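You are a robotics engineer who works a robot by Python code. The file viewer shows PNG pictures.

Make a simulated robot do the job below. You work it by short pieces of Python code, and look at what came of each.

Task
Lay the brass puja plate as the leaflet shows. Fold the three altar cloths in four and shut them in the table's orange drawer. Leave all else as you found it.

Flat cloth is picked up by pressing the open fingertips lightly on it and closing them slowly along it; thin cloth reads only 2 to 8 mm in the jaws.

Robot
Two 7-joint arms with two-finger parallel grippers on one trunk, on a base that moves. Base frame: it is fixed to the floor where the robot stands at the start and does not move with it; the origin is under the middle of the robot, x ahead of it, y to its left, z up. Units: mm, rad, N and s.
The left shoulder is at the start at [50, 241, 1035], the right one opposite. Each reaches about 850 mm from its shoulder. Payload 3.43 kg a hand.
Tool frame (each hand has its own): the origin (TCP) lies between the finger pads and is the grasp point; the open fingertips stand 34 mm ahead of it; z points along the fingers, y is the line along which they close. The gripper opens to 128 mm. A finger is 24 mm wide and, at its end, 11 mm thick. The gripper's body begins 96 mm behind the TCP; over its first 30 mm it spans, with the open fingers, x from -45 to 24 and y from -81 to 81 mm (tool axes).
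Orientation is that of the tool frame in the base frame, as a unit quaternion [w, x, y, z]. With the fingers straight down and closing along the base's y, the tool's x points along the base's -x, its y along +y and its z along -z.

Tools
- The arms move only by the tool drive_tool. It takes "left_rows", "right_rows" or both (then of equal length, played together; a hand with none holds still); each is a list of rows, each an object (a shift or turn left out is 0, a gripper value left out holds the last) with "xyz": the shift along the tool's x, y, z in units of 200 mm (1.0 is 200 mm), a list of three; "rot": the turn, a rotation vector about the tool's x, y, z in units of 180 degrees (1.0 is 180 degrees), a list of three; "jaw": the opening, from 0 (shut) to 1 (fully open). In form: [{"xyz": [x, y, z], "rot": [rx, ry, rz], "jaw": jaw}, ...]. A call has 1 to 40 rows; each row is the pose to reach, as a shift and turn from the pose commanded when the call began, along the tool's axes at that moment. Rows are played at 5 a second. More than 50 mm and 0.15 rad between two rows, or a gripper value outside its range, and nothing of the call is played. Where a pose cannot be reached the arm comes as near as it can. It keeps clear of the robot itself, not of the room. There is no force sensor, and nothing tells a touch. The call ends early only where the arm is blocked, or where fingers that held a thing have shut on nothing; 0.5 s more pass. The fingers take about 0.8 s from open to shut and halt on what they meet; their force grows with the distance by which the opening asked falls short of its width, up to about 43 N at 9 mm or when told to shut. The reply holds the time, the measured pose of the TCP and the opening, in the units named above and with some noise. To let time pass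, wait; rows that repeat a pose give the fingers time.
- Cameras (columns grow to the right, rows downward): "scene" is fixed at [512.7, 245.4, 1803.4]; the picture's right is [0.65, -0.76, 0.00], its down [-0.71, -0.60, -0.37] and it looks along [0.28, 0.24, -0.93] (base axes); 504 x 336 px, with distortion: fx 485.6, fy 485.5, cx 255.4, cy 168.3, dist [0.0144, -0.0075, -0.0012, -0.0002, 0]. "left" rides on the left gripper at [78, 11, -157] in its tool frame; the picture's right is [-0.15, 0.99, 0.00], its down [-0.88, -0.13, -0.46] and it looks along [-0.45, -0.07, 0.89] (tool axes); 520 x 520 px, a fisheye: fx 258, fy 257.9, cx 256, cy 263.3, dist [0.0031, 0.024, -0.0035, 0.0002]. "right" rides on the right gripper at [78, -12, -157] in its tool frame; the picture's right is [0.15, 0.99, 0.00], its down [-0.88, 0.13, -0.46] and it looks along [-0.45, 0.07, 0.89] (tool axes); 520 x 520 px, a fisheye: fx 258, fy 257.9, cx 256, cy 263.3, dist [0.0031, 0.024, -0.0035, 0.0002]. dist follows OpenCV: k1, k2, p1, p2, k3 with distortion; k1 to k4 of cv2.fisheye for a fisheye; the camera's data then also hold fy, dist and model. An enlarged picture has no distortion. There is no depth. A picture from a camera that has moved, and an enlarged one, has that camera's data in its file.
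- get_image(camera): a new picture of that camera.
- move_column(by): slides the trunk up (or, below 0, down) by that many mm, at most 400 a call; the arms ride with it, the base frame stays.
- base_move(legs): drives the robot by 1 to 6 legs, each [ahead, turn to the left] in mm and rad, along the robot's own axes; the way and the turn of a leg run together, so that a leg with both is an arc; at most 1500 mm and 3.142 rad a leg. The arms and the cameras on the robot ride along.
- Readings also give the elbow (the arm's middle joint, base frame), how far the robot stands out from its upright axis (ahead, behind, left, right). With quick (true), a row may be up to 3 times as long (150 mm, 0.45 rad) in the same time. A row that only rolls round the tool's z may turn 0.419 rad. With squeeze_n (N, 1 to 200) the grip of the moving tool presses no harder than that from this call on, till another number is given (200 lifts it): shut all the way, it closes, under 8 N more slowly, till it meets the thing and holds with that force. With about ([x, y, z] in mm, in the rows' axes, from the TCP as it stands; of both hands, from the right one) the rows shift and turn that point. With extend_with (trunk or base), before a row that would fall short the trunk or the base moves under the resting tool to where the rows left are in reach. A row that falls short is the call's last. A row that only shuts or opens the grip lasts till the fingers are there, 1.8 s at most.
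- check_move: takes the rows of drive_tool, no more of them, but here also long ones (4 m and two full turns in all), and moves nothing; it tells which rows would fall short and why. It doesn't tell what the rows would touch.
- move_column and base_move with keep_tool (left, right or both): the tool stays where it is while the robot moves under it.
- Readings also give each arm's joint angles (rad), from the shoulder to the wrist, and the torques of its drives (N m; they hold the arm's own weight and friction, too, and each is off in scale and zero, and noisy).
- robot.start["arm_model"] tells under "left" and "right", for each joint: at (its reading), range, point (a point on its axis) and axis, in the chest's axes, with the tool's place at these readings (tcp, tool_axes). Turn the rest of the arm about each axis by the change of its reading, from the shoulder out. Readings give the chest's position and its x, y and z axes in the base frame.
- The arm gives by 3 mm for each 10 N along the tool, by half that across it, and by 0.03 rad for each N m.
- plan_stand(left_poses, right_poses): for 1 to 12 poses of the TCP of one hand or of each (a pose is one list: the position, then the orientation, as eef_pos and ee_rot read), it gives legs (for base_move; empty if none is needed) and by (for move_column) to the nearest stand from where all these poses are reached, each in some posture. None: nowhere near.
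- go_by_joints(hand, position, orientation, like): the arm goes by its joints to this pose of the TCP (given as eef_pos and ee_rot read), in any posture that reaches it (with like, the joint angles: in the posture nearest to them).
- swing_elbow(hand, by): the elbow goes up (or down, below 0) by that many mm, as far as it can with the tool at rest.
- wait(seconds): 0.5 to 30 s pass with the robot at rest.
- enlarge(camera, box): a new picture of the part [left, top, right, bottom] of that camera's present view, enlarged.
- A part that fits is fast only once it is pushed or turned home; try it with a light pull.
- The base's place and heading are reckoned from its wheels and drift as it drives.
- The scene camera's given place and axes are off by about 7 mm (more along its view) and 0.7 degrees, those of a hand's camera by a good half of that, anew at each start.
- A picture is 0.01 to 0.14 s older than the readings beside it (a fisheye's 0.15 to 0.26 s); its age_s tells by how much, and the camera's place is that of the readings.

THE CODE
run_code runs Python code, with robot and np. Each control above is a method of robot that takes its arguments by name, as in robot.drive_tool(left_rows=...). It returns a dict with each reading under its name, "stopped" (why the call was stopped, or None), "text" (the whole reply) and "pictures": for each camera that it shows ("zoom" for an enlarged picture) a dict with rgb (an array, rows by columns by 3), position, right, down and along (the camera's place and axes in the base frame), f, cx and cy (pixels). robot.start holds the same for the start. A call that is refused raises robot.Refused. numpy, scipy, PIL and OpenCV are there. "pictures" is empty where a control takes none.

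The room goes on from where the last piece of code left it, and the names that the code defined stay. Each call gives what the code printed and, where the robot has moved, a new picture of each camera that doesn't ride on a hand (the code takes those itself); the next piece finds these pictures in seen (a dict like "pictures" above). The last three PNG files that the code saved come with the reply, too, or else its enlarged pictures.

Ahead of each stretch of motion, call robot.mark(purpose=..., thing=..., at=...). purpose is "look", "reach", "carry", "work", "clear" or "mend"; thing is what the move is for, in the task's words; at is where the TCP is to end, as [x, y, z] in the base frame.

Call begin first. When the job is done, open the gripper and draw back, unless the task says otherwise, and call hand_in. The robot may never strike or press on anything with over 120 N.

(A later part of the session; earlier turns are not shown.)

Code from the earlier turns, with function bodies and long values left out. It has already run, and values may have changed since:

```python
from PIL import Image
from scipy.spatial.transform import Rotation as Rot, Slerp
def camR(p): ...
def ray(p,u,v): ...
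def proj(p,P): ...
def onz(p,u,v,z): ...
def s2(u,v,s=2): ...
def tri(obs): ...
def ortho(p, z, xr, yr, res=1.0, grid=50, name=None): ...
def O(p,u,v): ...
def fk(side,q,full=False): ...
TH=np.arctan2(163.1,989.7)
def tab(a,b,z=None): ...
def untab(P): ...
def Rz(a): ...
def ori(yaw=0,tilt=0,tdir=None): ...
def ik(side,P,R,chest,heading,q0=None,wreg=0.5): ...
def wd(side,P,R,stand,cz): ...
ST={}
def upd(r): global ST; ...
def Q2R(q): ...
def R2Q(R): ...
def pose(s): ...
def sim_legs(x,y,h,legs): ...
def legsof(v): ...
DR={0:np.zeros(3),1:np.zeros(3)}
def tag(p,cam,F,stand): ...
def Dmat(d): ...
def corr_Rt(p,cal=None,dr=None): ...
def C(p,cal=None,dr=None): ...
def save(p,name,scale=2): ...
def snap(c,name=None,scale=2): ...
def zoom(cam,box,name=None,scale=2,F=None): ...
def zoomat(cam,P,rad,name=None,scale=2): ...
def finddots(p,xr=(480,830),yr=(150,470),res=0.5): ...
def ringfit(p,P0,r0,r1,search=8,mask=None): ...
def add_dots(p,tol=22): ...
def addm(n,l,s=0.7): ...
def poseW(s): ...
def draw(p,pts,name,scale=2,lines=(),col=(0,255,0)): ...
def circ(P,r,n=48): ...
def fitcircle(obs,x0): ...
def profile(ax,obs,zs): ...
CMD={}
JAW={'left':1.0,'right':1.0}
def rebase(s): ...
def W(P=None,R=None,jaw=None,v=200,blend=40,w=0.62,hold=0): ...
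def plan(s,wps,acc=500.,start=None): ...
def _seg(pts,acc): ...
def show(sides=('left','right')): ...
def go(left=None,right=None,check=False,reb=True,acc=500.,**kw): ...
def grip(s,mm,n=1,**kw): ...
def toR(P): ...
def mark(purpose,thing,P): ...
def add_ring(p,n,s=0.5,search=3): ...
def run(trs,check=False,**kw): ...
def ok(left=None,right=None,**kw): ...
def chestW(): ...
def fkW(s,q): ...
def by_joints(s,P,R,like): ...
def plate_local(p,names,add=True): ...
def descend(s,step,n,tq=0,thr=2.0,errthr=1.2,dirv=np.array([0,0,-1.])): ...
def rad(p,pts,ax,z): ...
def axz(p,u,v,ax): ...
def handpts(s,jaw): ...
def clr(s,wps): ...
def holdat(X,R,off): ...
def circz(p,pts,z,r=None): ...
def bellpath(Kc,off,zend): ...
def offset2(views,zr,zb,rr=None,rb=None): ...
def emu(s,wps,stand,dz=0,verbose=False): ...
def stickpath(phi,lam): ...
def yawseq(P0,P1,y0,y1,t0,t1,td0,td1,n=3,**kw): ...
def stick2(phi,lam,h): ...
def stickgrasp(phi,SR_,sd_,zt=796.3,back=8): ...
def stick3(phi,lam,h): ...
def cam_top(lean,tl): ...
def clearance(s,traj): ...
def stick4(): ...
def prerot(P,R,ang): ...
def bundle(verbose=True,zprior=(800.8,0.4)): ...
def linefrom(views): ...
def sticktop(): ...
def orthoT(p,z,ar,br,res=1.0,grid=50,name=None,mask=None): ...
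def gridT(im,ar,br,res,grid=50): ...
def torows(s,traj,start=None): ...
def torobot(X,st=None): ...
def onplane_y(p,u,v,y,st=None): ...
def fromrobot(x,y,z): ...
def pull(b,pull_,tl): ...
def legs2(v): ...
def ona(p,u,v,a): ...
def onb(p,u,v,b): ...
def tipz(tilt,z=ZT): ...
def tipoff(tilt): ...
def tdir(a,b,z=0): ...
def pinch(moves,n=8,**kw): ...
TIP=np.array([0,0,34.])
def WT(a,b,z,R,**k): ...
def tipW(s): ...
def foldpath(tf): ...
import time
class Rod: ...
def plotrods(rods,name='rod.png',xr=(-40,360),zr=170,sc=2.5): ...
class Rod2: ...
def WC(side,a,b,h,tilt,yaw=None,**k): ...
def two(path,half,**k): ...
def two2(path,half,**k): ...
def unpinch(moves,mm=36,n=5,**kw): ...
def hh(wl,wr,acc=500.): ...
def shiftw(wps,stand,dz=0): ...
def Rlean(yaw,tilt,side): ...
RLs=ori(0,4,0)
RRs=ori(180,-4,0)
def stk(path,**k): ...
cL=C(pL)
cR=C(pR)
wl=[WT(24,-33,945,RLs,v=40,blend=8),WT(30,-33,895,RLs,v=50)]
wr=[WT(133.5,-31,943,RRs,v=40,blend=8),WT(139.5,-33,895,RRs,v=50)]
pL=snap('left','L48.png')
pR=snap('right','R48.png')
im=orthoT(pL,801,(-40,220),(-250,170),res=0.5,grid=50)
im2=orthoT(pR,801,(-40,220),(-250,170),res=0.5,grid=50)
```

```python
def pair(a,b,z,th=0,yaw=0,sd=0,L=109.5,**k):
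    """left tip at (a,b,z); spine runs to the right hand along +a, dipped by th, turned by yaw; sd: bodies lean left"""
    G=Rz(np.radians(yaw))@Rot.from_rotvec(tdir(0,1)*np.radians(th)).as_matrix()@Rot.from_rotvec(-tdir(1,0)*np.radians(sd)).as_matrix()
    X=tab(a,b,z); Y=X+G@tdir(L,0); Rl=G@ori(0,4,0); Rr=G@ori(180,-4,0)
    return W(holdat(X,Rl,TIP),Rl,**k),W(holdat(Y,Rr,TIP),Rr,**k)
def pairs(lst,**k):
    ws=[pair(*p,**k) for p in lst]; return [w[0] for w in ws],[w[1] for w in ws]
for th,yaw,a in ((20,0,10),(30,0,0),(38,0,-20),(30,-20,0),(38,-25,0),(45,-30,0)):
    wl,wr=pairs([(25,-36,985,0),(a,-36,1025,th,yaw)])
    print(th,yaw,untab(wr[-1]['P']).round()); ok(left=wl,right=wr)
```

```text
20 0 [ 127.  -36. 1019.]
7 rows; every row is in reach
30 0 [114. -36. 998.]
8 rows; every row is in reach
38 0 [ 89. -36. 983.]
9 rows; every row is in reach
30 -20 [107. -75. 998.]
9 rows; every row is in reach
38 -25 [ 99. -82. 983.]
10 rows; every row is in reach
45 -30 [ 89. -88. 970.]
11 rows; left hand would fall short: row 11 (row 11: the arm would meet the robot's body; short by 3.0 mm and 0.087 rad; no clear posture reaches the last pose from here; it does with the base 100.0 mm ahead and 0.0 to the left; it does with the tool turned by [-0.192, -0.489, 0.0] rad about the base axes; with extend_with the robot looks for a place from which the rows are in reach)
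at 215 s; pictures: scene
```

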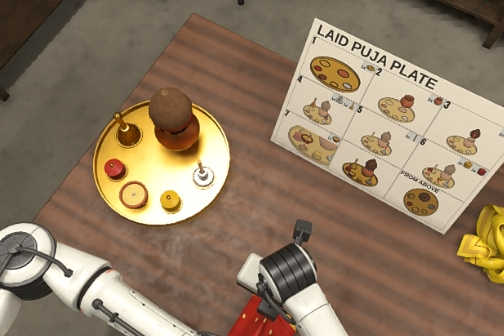

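```python
from scipy.ndimage import gaussian_filter1d
def smoothpath(pts,wts,v,acc=300.,blend=15.):
    """pts: list of parameter vectors; wts: mm per unit; returns rows at 5 Hz"""
    pts=np.array(pts,float); d=np.linalg.norm(np.diff(pts,axis=0)*wts,axis=1); s=np.r_[0,np.cumsum(d)]; n=max(int(s[-1]),2)
    ss=np.linspace(0,s[-1],n+1); Q=np.stack([np.interp(ss,s,pts[:,k]) for k in range(pts.shape[1])],1)
    if blend and len(pts)>2:
        m=min(int(3*blend),n); E=np.vstack([2*Q[0]-Q[m:0:-1],Q,2*Q[-1]-Q[-2:-m-2:-1]]); Q=gaussian_filter1d(E,blend/2,axis=0)[m:-m]
    ss=np.r_[0,np.cumsum(np.linalg.norm(np.diff(Q,axis=0)*wts,axis=1))]; Ltot=ss[-1]
    vv=np.minimum(v,np.sqrt(2*acc*np.minimum(ss,Ltot-ss)+1e-3)); t=np.r_[0,np.cumsum(np.diff(ss)/(0.5*(vv[1:]+vv[:-1])))]
    N=max(1,int(np.ceil(t[-1]/0.2))); tt=np.arange(1,N+1)/N*t[-1]
    return np.stack([np.interp(tt,t,Q[:,k]) for k in range(Q.shape[1])],1)
def pairnow():
    Xl=poseW('left')[0]+poseW('left')[1]@TIP; Xr=poseW('right')[0]+poseW('right')[1]@TIP; d=untab(Xr)-untab(Xl)
    return untab(Xl),np.linalg.norm(d),-np.degrees(np.arctan2(d[2],np.hypot(d[0],d[1]))),np.degrees(np.arctan2(d[1],d[0]))
def runpair(lst,v=100,acc=250.,blend=15.,L=109.5,check=False,reb=True,stand=None,**kw):
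    lst=[tuple(p)+(0,)*(6-len(p)) for p in lst]
    Q=smoothpath(lst,np.array([1,1,1,3.5,3,3.5]),v,acc,blend); ws=[pair(*q,L=L) for q in Q]
    wl=[w[0] for w in ws]; wr=[w[1] for w in ws]
    if reb: rebase('left'); rebase('right')
    return run({'left':[(w['P'],w['R'],JAW['left']) for w in wl],'right':[(w['P'],w['R'],JAW['right']) for w in wr]},check,**kw)
print(pairnow())
path=[(30,-33,895),(22,-36,975,4),(-20,-36,1025,38)]
r=runpair(path,check=True)
if 'short' not in r['text']:
    mark('mend','red altar cloth',pair(*path[-1])[0]['P'])
    runpair(path); time.sleep(1.5)
    pL=snap('left','L49.png'); pR=snap('right','R49.png')
```

```text
(array([ 30.18323874, -33.17858128, 894.79335345]), np.float64(109.17937646612353), np.float64(-0.25727614183447445), np.float64(0.2684034568912642))
13 rows; every row is in reach
t 218.2 13 rows
left tab [-3.0000e-01 -3.5500e+01  1.0533e+03] err [-0.5 -0.6 -0.1] rot err 0.0075 open 3.4 q [1.59, 0.02, -1.5, 1.21, 2.14, -1.84, 1.29] elb [  12.  232. 1226.]
right tab [ 89.  -35.7 982.6] err [ 0.1 -0.3  0.3] rot err 0.006 open 2.4 q [1.51, -0.04, -1.71, 0.62, -1.02, 2.01, 0.74] elb [   4. -206. 1196.]
at 219 s; pictures: scene, L49.png, R49.png
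```

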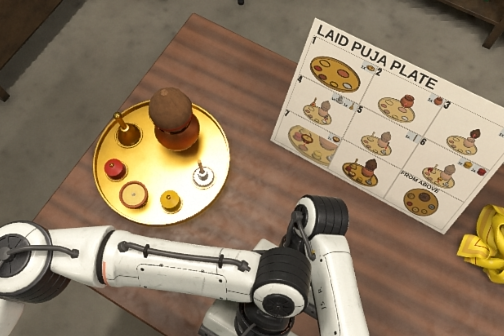

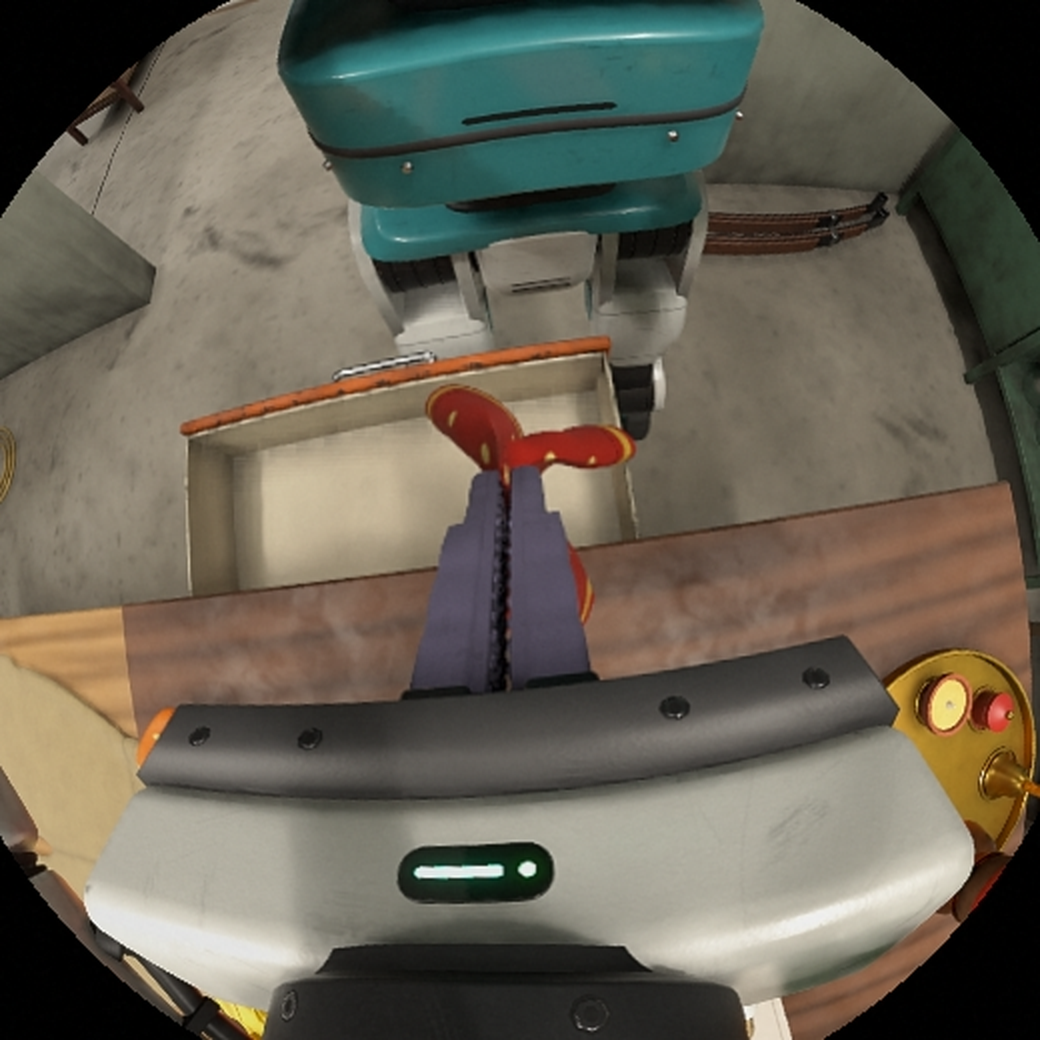

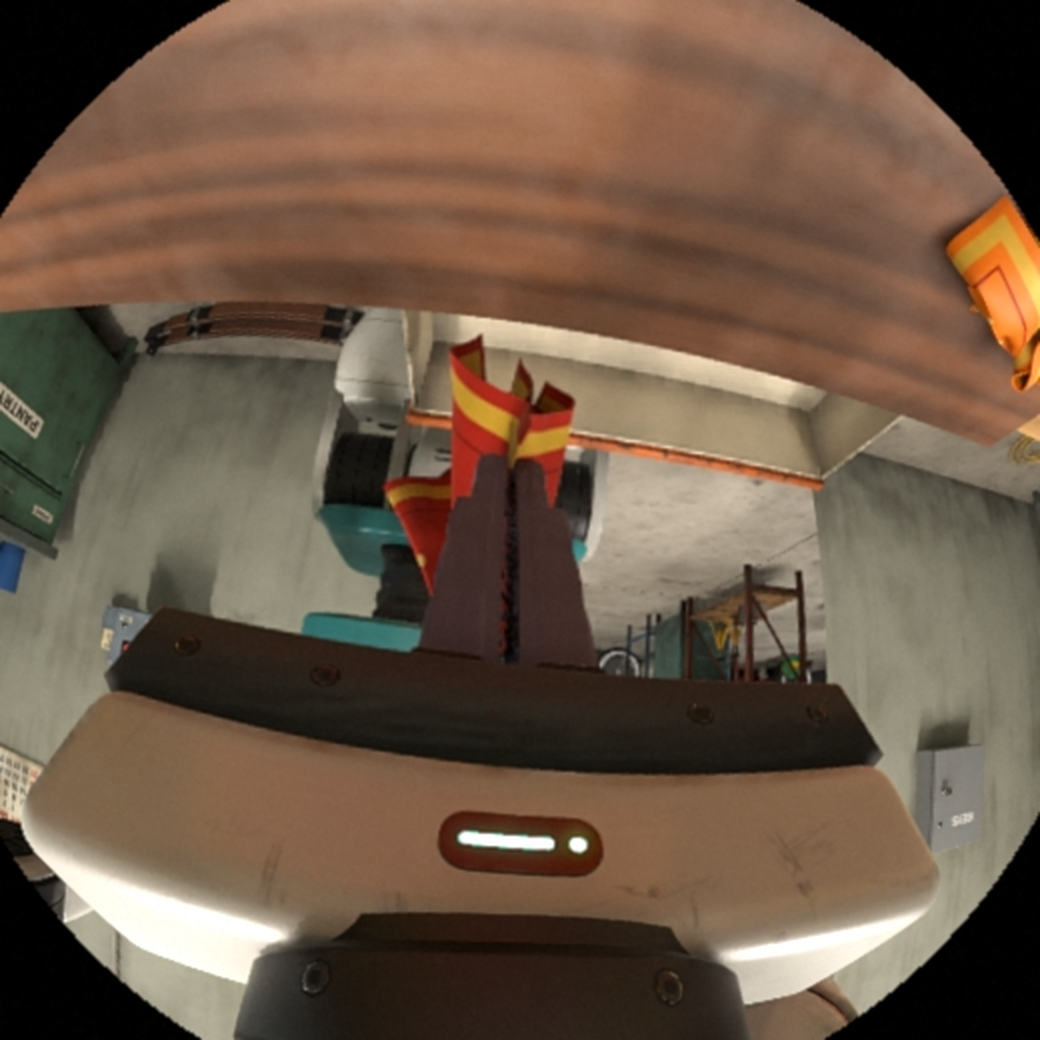

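```python
zr=zoom('right',[205,150,305,250],'zr50.png'); zl=zoom('left',[200,180,330,320],'zl50.png')
```

```text
at 219 s; pictures: zr50.png, zl50.png
```

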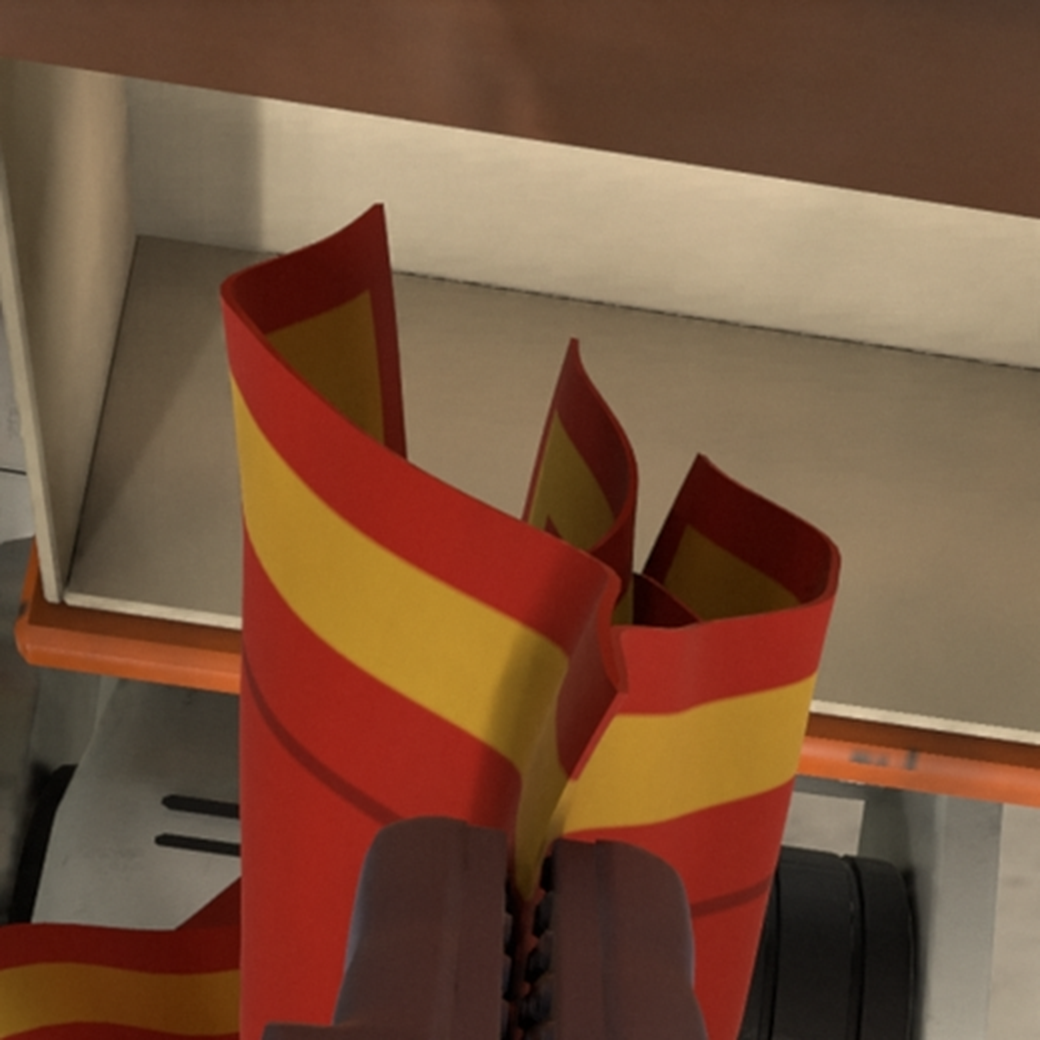

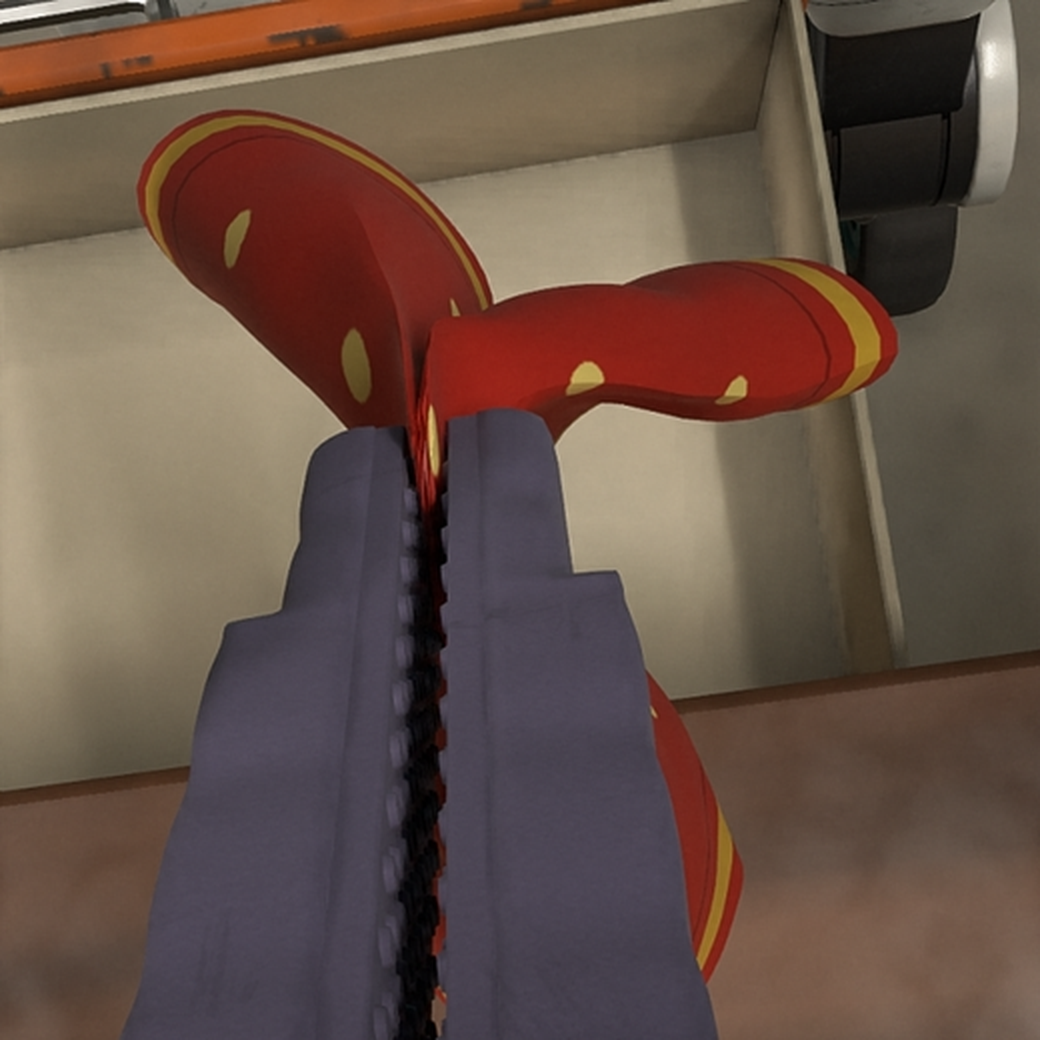

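```python
mark('mend','red altar cloth',CMD['right'][0])
run({'right':[(CMD['right'][0],CMD['right'][1],60/128.)]})
time.sleep(1.0)
zr=zoom('right',[195,140,315,260],'zr51.png'); pL=snap('left','L51.png'); pR=snap('right','R51.png')
```

```text
t 219.6 1 rows
right tab [ 89.3 -35.9 982.6] err [-0.2 -0.1  0.3] rot err 0.006 open 60.0 q [1.51, -0.04, -1.71, 0.62, -1.02, 2.01, 0.74] elb [   4. -206. 1196.]
at 221 s; pictures: scene, zr51.png, L51.png, R51.png
```

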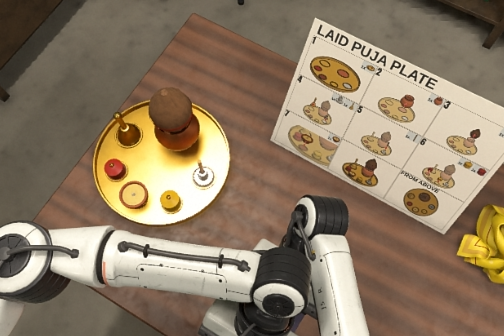

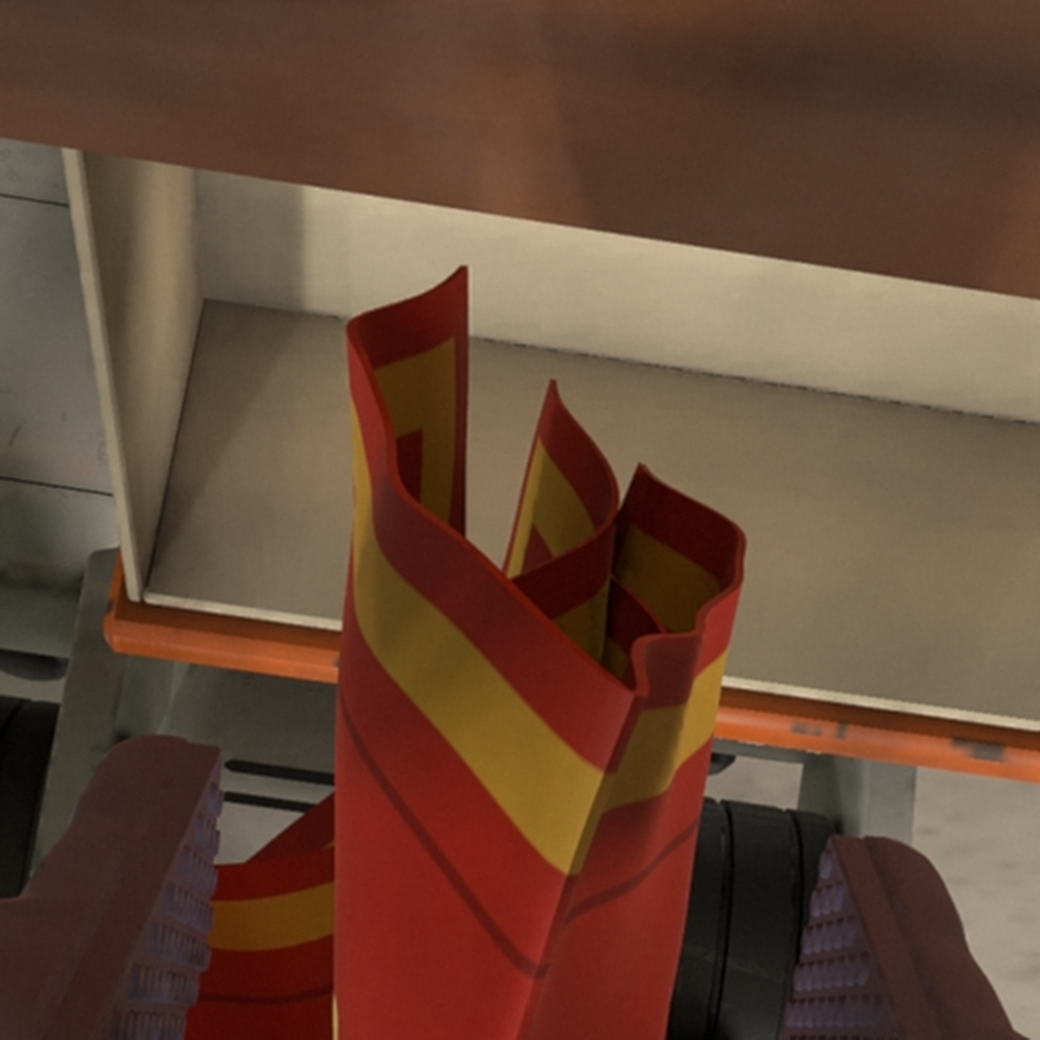

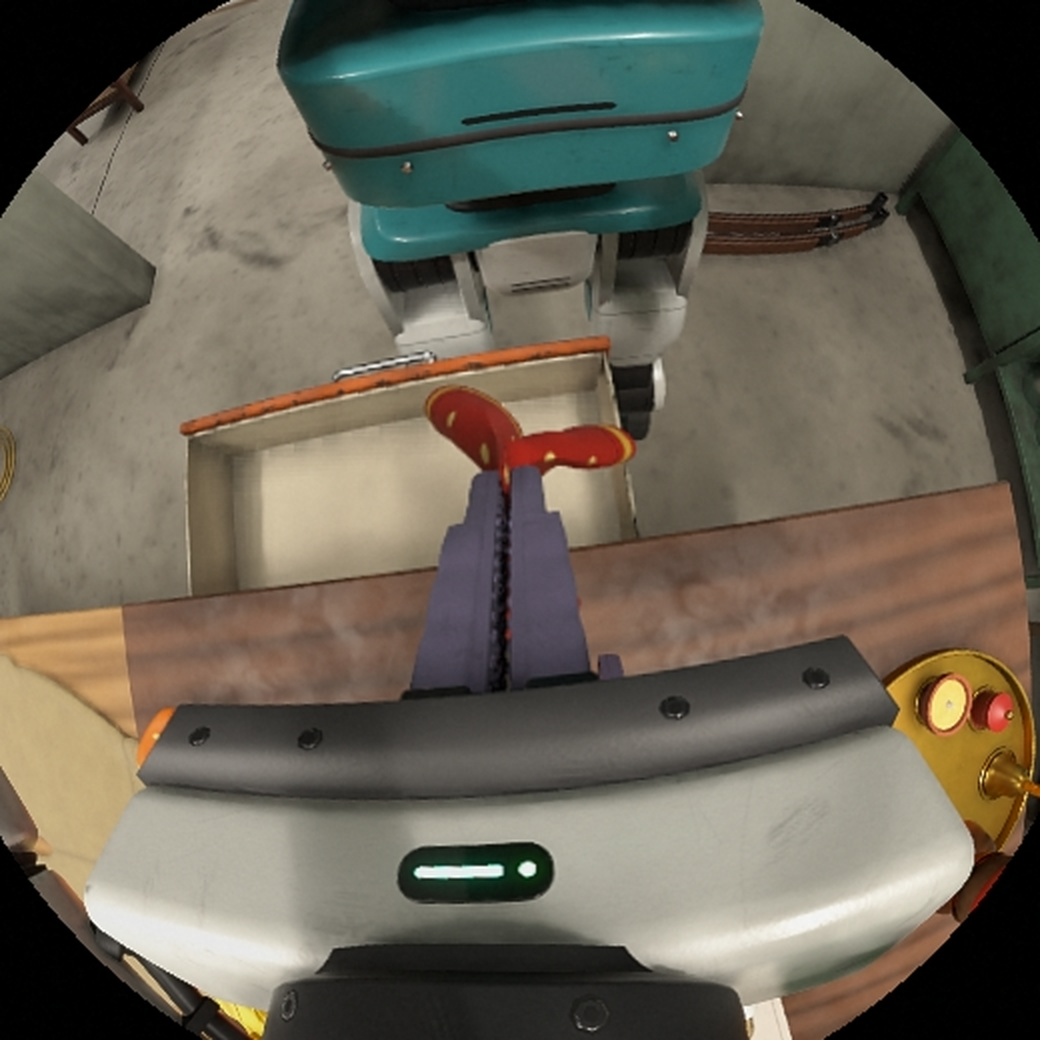

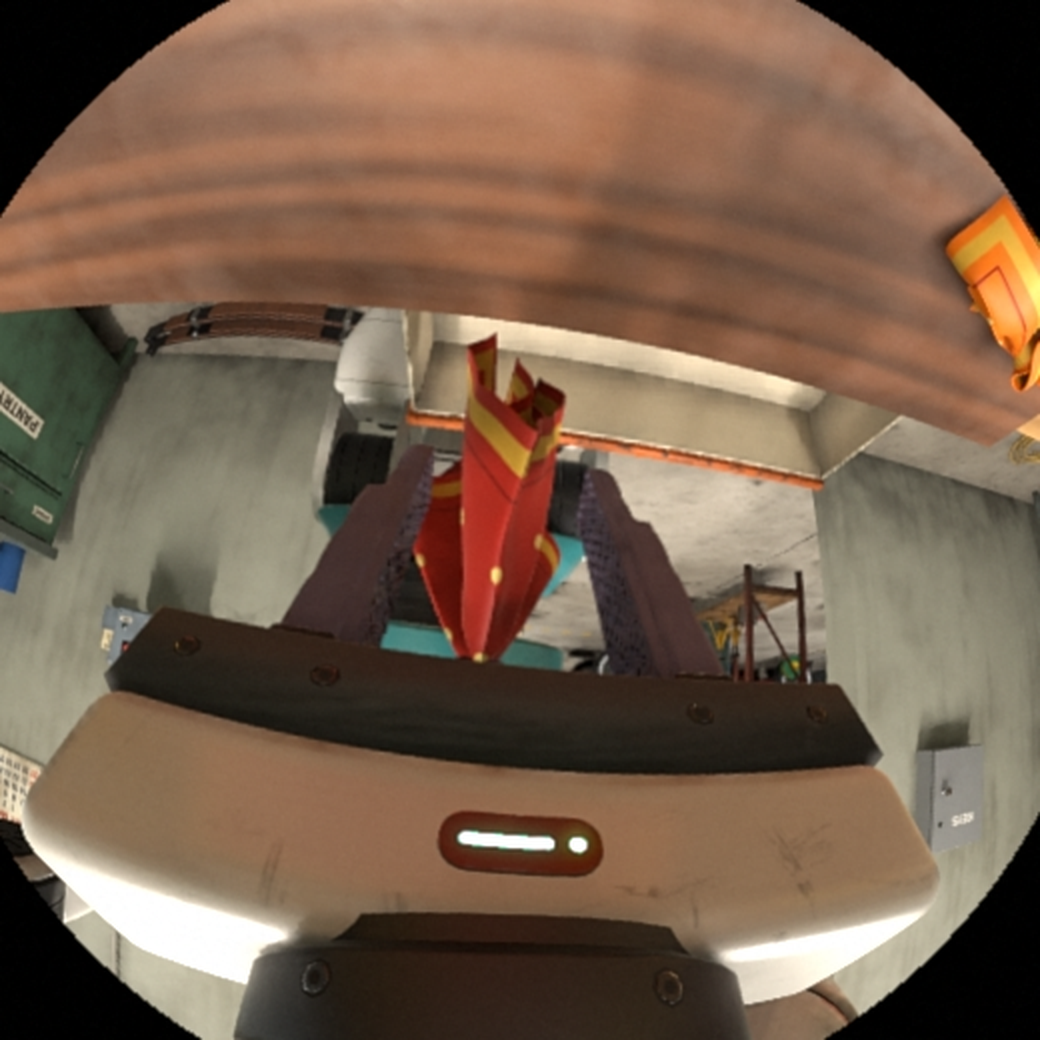

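```python
P,R=CMD['right']; P2=P+R[:,2]*17+tdir(0,-3)-R[:,0]*3
if ok(right=[W(P2,R,v=40)]):
    mark('mend','red altar cloth',P2)
    go(right=[W(P2,R,v=40)])
    zr=zoom('right',[195,140,315,260],'zr52.png')
    run({'right':[(P2,R,30/128.),(P2,R,0.)]})
    zr=zoom('right',[195,140,315,260],'zr53.png')
```

```text
3 rows; every row is in reach
t 221.5 3 rows
right tab [ 75.3 -39.3 971.9] err [0.1 0.3 0.3] rot err 0.0067 open 60.0 q [1.49, 0.02, -1.71, 0.76, -1.02, 1.96, 0.79] elb [   5. -224. 1192.]
t 222.7 2 rows
right tab [ 75.3 -39.1 972. ] err [0.1 0.1 0.2] rot err 0.0074 open 3.6 q [1.49, 0.02, -1.71, 0.75, -1.02, 1.96, 0.79] elb [   5. -224. 1192.]
at 223 s; pictures: scene, zr52.png, zr53.png
```

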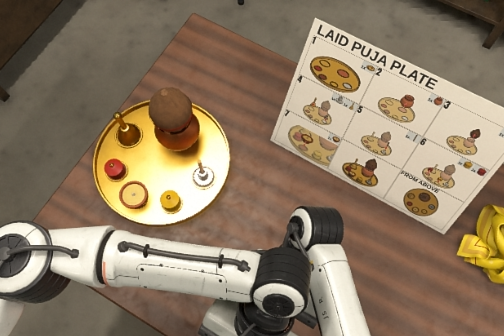

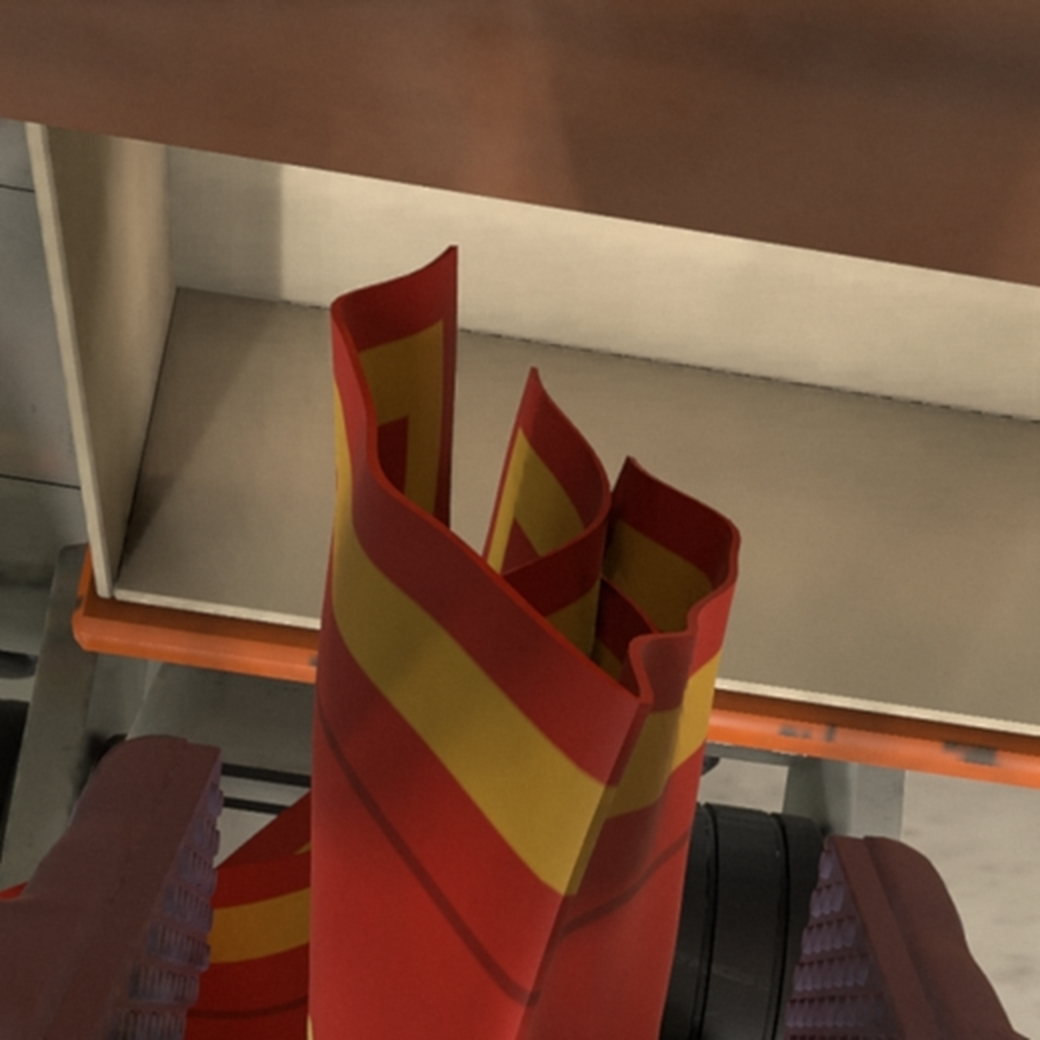

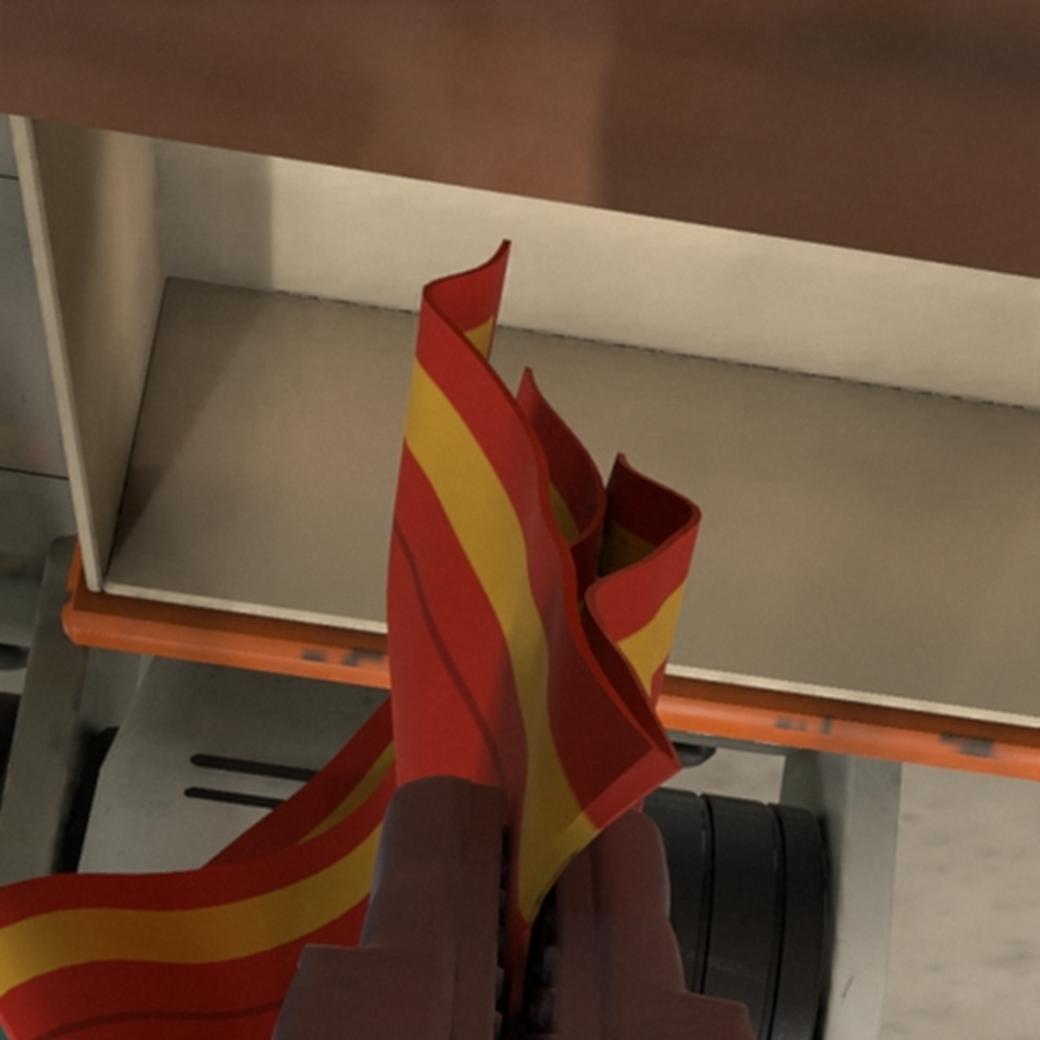

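```python
mark('carry','red altar cloth',CMD['left'][0]+tdir(-112,0))
r=upd(robot.base_move(legs=[[-112,0]])); print(r['stopped'],ST['robot x, y, heading'],ST['t'])
STAND=5; DR[5]=DR[4].copy(); rebase('left'); rebase('right'); show()
c,h=chestW(); print(untab(c),np.degrees(h-TH))
pL=snap('left'); pR=snap('right')
def drawerlines(out=224,zf=665):
    f=-146-(out-168); L=[]
    for pts in ([(f,55,zf),(f,-417,zf)],[(f,55,zf),(0,55,zf)],[(f,-417,zf),(0,-417,zf)],[(f,55,760),(f,-417,760)],[(f,55,760),(0,55,760)],[(f,-417,760),(0,-417,760)],[(-6,497,800),(-6,-500,800)]):
        L.append(np.array([tab(*(np.array(pts[0])*(1-t)+np.array(pts[1])*t)) for t in np.linspace(0,1,30)]))
    return L
draw(pL,[],'L54.png',lines=drawerlines()); draw(pR,[],'R54.png',lines=drawerlines())
```

```text
None [-4.8, 218.7, 0.149] 225.3
left tab [-113.7  -35.9 1053.7] err [0. 0. 0.] rot err 0.0 open 3.4 q [1.59, 0.02, -1.5, 1.2, 2.14, -1.85, 1.29] elb [-101.  230. 1226.]
right tab [-38.2 -39.2 972.3] err [0. 0. 0.] rot err 0.0 open 3.6 q [1.5, 0.02, -1.71, 0.76, -1.02, 1.96, 0.79] elb [-109. -224. 1192.]
[-471.77501956    9.85738658 1218.3       ] -0.572153436454946
at 226 s; pictures: scene, L54.png, R54.png
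```

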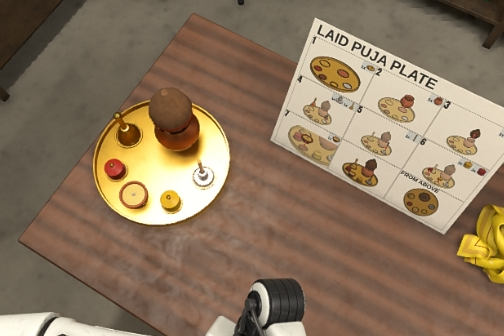

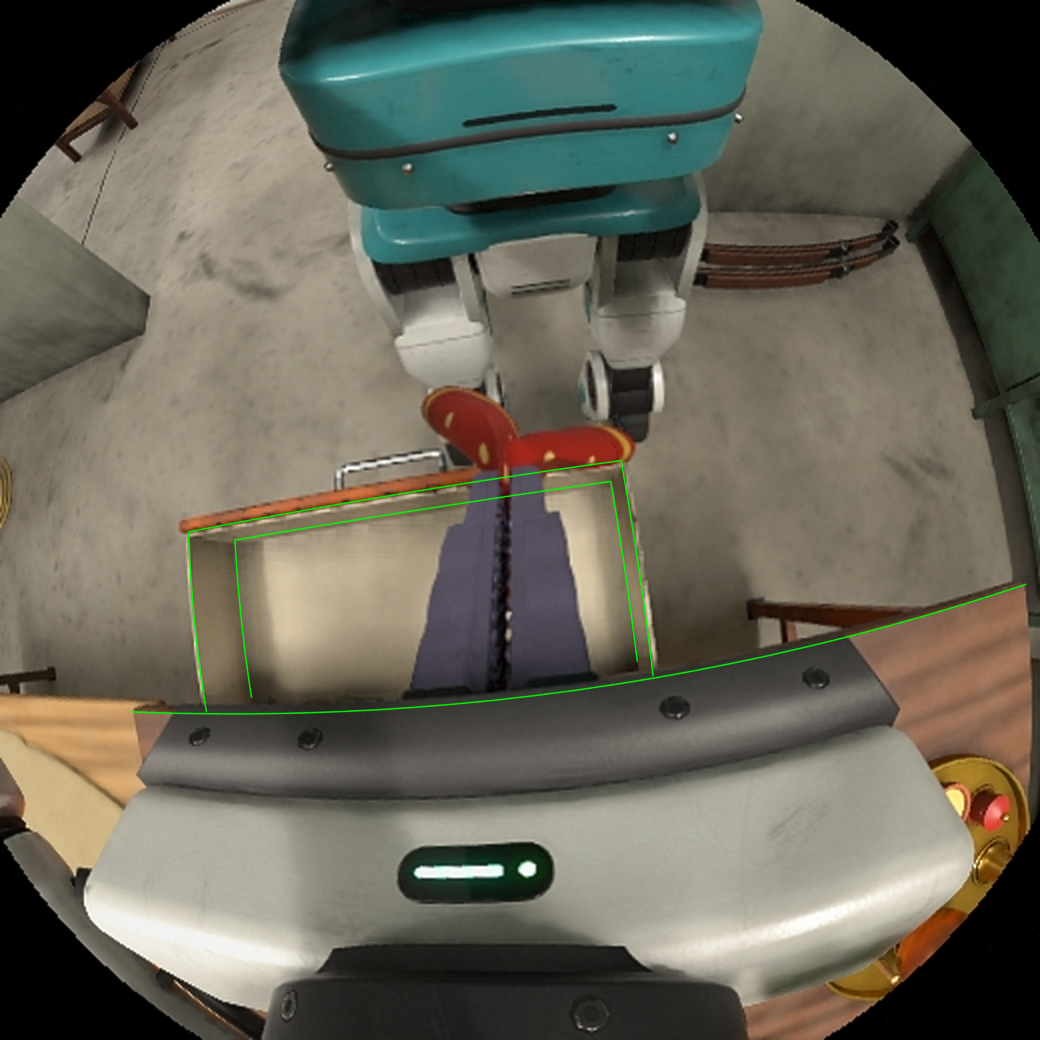

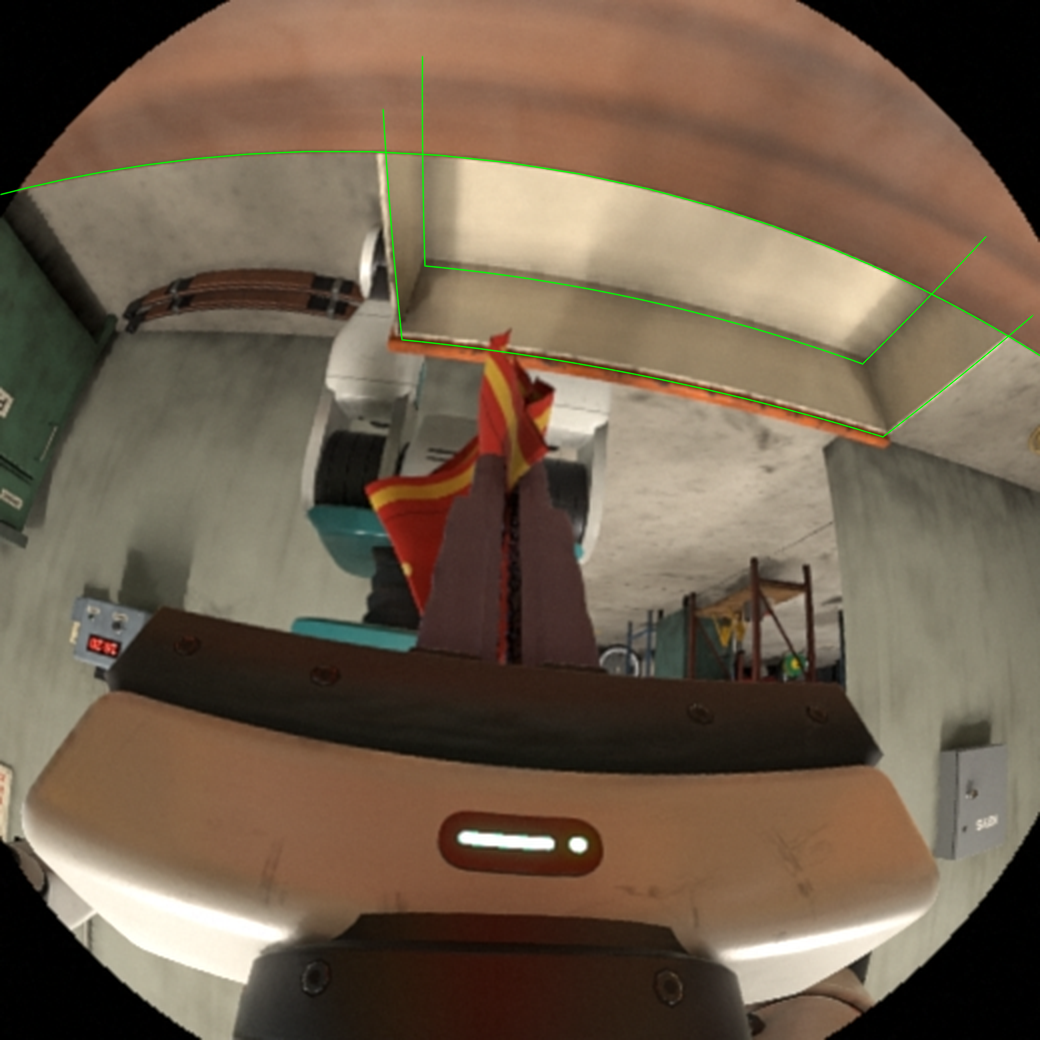

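```python
REL=np.array([106.5,-3.,-17.])
def pair(a,b,z,th=0,yaw=0,sd=0,L=None,**k):
    G=Rz(np.radians(yaw))@Rot.from_rotvec(tdir(0,1)*np.radians(th)).as_matrix()@Rot.from_rotvec(-tdir(1,0)*np.radians(sd)).as_matrix()
    X=tab(a,b,z); Y=X+G@tdir(*REL); Rl=G@ori(0,4,0); Rr=G@ori(180,-4,0)
    return W(holdat(X,Rl,TIP),Rl,**k),W(holdat(Y,Rr,TIP),Rr,**k)
tl=tipW('left'); w=pair(*tl,38); print(tl,untab(w[1]['P']),untab(CMD['right'][0]))
p1=[(*tl,38),(-160,-25,915,6),(-165,-25,838,0)]
for bend in (-215,-200):
    p2=[(-166,-58,803,-3),(-167,-112,768,-6),(-168,bend+45,715,-9),(-168,bend,676,-9)]
    runpair(p1+p2,check=True)
```

```text
[-132.99467464  -35.7079108  1025.69412674] [-36.78733385 -38.7079108  971.99692087] [-38.1973943  -39.16722838 972.3       ]
27 rows; left hand would fall short: row 21, 23, 24, 25, 26, 27 (row 21: the arm would meet the robot's body; short by 16.0 mm and 0.017 rad; no clear posture reaches the last pose from here; it does with the tool turned by [-0.506, -0.087, -0.122] rad about the base axes; with extend_with the robot looks for a place from which the rows are in reach)
27 rows; left hand would fall short: row 22, 24, 25, 26, 27 (row 22: the arm would meet the robot's body; short by 19.0 mm and 0.017 rad; no clear posture reaches the last pose from here; it does with the tool turned by [-0.244, -0.035, -0.052] rad about the base axes; with extend_with the robot looks for a place from which the rows are in reach)
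at 226 s; pictures: scene
```

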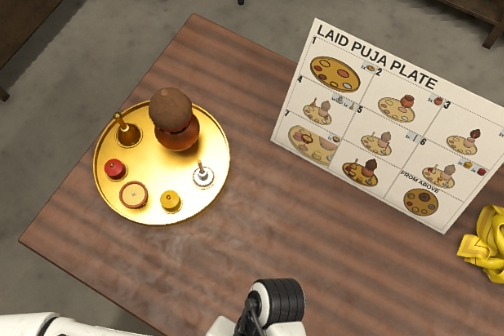

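```python
def chkpair(lst,stand=None,dz=0,v=130):
    lst=[tuple(p)+(0,)*(6-len(p)) for p in lst]
    Q=smoothpath(lst,np.array([1,1,1,3.5,3,3.5]),v,500,15); ws=[pair(*q) for q in Q]
    wl=[w[0] for w in ws]; wr=[w[1] for w in ws]
    if stand is not None: wl=shiftw(wl,stand,dz); wr=shiftw(wr,stand,dz)
    rebase('left'); rebase('right')
    t=robot.check_move(left_rows=torows('left',[(w['P'],w['R'],0) for w in wl]),right_rows=torows('right',[(w['P'],w['R'],0) for w in wr]))['text']
    return '%d rows: '%len(Q)+' | '.join(l[:150] for l in t.split('\n'))
p1=[(-160,-25,915,6),(-165,-25,838,0)]
for bend in (-215,):
  p2=[(-166,-58,803,-3),(-167,-112,768,-6),(-168,bend+45,715,-9),(-168,bend,676,-9)]
  for st,dz in (((-472,10,-.6),-80),((-472,10,-.6),-160),((-472,10,-12),0),((-472,10,-20),0),((-472,10,-12),-80),((-472,10,-20),-80)):
    print(bend,st,dz,chkpair(p1+p2,st,dz))
```

```text
-215 (-472, 10, -0.6) -80 15 rows: left hand would fall short: row 11, 12, 13, 14, 15 (row 11: the arm would meet the robot's body; short by 24.0 mm and 0.017 rad; no clear posture reac
-215 (-472, 10, -0.6) -160 15 rows: left hand would fall short: row 11, 12, 13, 14, 15 (row 11: the arm would meet the robot's body; short by 17.0 mm and 0.017 rad; no clear posture reac
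-215 (-472, 10, -12) 0 15 rows: left hand would fall short: row 13, 14, 15 (row 13: the arm would meet the robot's body; short by 17.0 mm and 0.0 rad; no clear posture reaches the la
-215 (-472, 10, -20) 0 15 rows: every row is in reach
-215 (-472, 10, -12) -80 15 rows: left hand would fall short: row 14, 15 (row 14: the arm would meet the robot's body; short by 23.0 mm and 0.0 rad; no clear posture reaches the last p
-215 (-472, 10, -20) -80 15 rows: every row is in reach
at 226 s; pictures: scene
```

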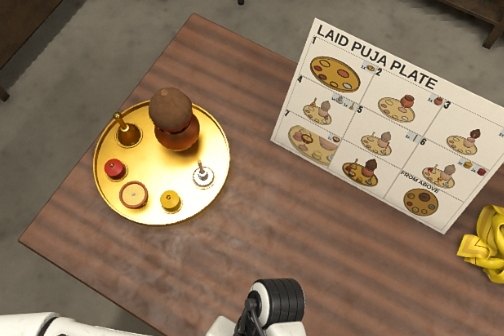

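```python
for bend,hd in ((-260,-25),(-260,-30),(-280,-30),(-300,-35)):
    b0=bend+190
    p=[(-160,b0,915,6),(-165,b0,838,0),(-166,b0-33,803,-3),(-167,b0-87,768,-6),(-168,bend+45,715,-9),(-168,bend,676,-9),(-168,bend-25,680,-9)]
    print(bend,hd,chkpair(p,(-472,10,hd),0))
```

```text
-260 -25 15 rows: left hand would fall short: row 13, 14, 15 (row 13: the arm would meet the robot's body; short by 8.0 mm and 0.0 rad; no clear posture reaches the las
-260 -30 15 rows: left hand would fall short: row 14, 15 (row 14: the arm would meet the robot's body; short by 3.0 mm and 0.0 rad; the last pose is in reach with the t | right hand would fall short: row 1 (row 1: the arm would meet the robot's body; short by 14.0 mm and 0.052 rad; another posture of the arm reaches the
-280 -30 15 rows: left hand would fall short: row 14, 15 (row 14: the arm would meet the robot's body; short by 23.0 mm and 0.0 rad; the last pose is in reach with the 
-300 -35 15 rows: left hand would fall short: row 14, 15 (row 14: the arm would meet the robot's body; short by 12.0 mm and 0.0 rad; the last pose is in reach with the  | right hand would fall short: row 1, 2, 3 (row 1: the arm would meet the robot's body; short by 29.0 mm and 0.122 rad; another posture of the arm reach
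at 226 s; pictures: scene
```

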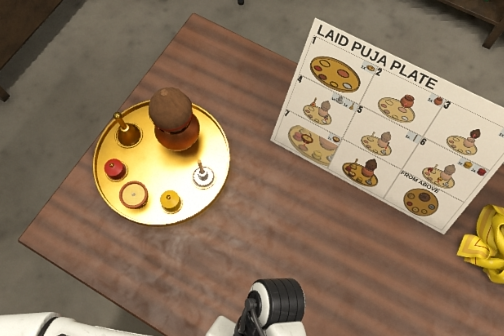

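```python
mark('carry','red altar cloth',pair(-165,-48,838)[0]['P'])
r=upd(robot.base_move(legs=[[0,-0.425]])); print(r['stopped'],ST['robot x, y, heading'],ST['t'])
STAND=6; DR[6]=DR[5].copy(); rebase('left'); rebase('right'); show()
c,h=chestW(); hd=np.degrees(h-TH); print(untab(c),hd)
tl=tipW('left'); yw=hd+0.572; w=pair(*tl,38,yw); print(tl,untab(w[1]['P']),untab(CMD['right'][0]))
bend=-238; b0=bend+190
p1=[(*tl,38,yw),(-163,b0-15,935,8,-3),(-165,b0,842,0)]
p2=[(-166,b0-33,803,-3),(-167,b0-87,768,-6),(-168,bend+45,715,-9),(-168,bend,676,-9)]
r=runpair(p1+p2,check=True)
pL=snap('left'); draw(pL,[],'L55.png',lines=drawerlines())
```

```text
None [-10.3, 213.7, -0.28] 227.9
left tab [-164.8 -179.7 1053.4] err [0. 0. 0.] rot err 0.0 open 3.4 q [1.59, 0.02, -1.5, 1.2, 2.14, -1.85, 1.29] elb [ -42.   60. 1225.]
right tab [ -97.9 -213.9  972.1] err [0. 0. 0.] rot err 0.0 open 3.6 q [1.5, 0.02, -1.71, 0.76, -1.02, 1.96, 0.79] elb [-238. -352. 1192.]
[-471.71226945   10.25243395 1218.3       ] -25.041012372169067
[-182.24541262 -171.64179819 1025.35281387] [ -95.92149697 -214.22153526  971.655608  ] [ -97.94175045 -213.85776021  972.1       ]
30 rows; every row is in reach
at 229 s; pictures: scene, L55.png
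```

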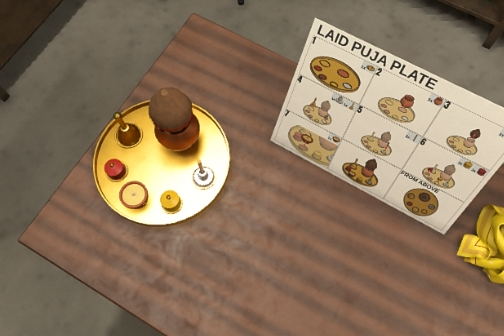

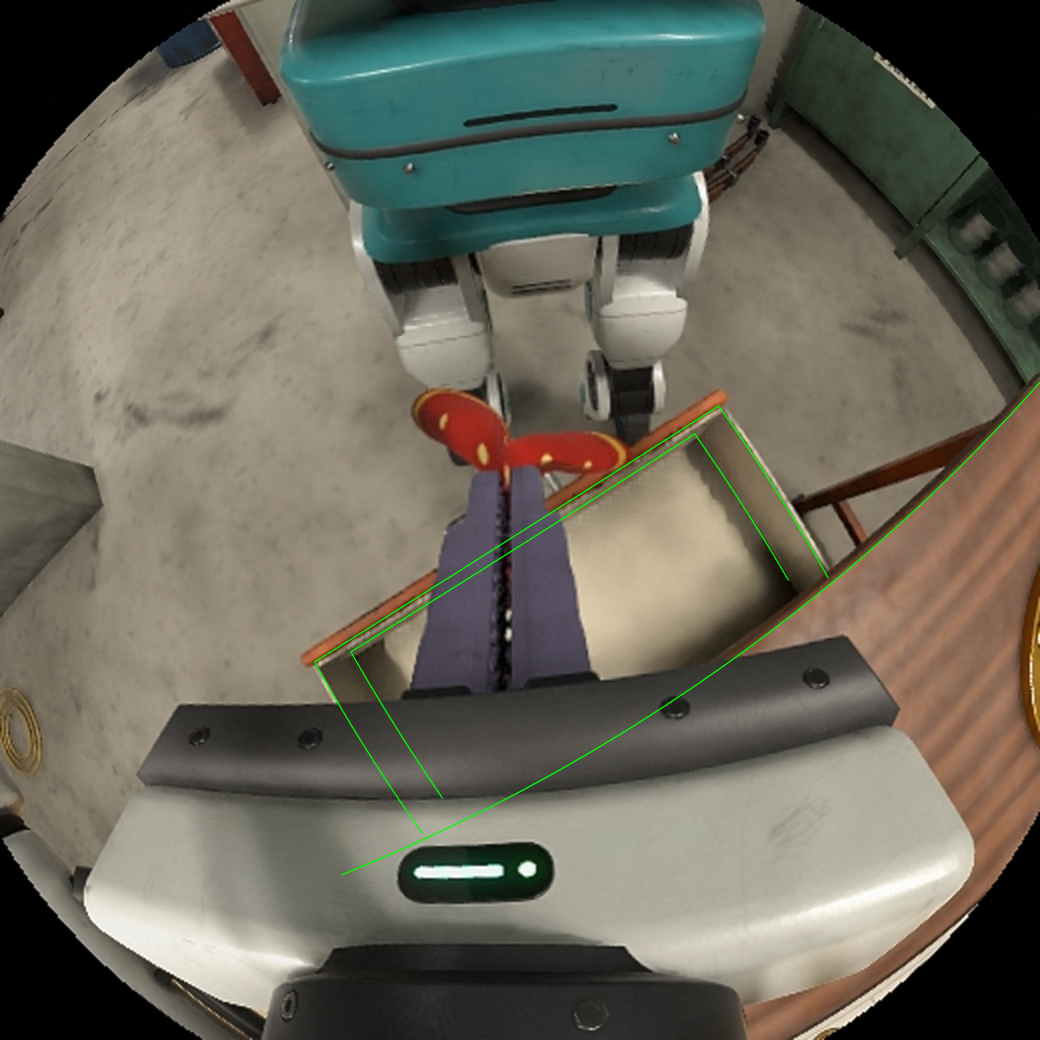

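```python
p1=[(*tl,38,yw),(-158,b0-15,945,5,-2),(-161,b0,842,0)]
runpair(p1,v=130)
pL=snap('left','L56.png'); pR=snap('right','R56.png')
```

```text
t 232.8 14 rows
left tab [-163.8  -48.8  876.2] err [ 0.3  0.8 -0.3] rot err 0.0038 open 3.4 q [1.51, 0.44, -1.91, 2.2, 1.25, -1.36, 2.25] elb [  -7.  186. 1192.]
right tab [-52.5 -51.5 858.3] err [0.3 0.5 0.6] rot err 0.0048 open 3.4 q [1.46, -0.24, -1.87, 1.11, -1.48, 1.32, 0.92] elb [-217. -272. 1180.]
at 233 s; pictures: scene, L56.png, R56.png
```

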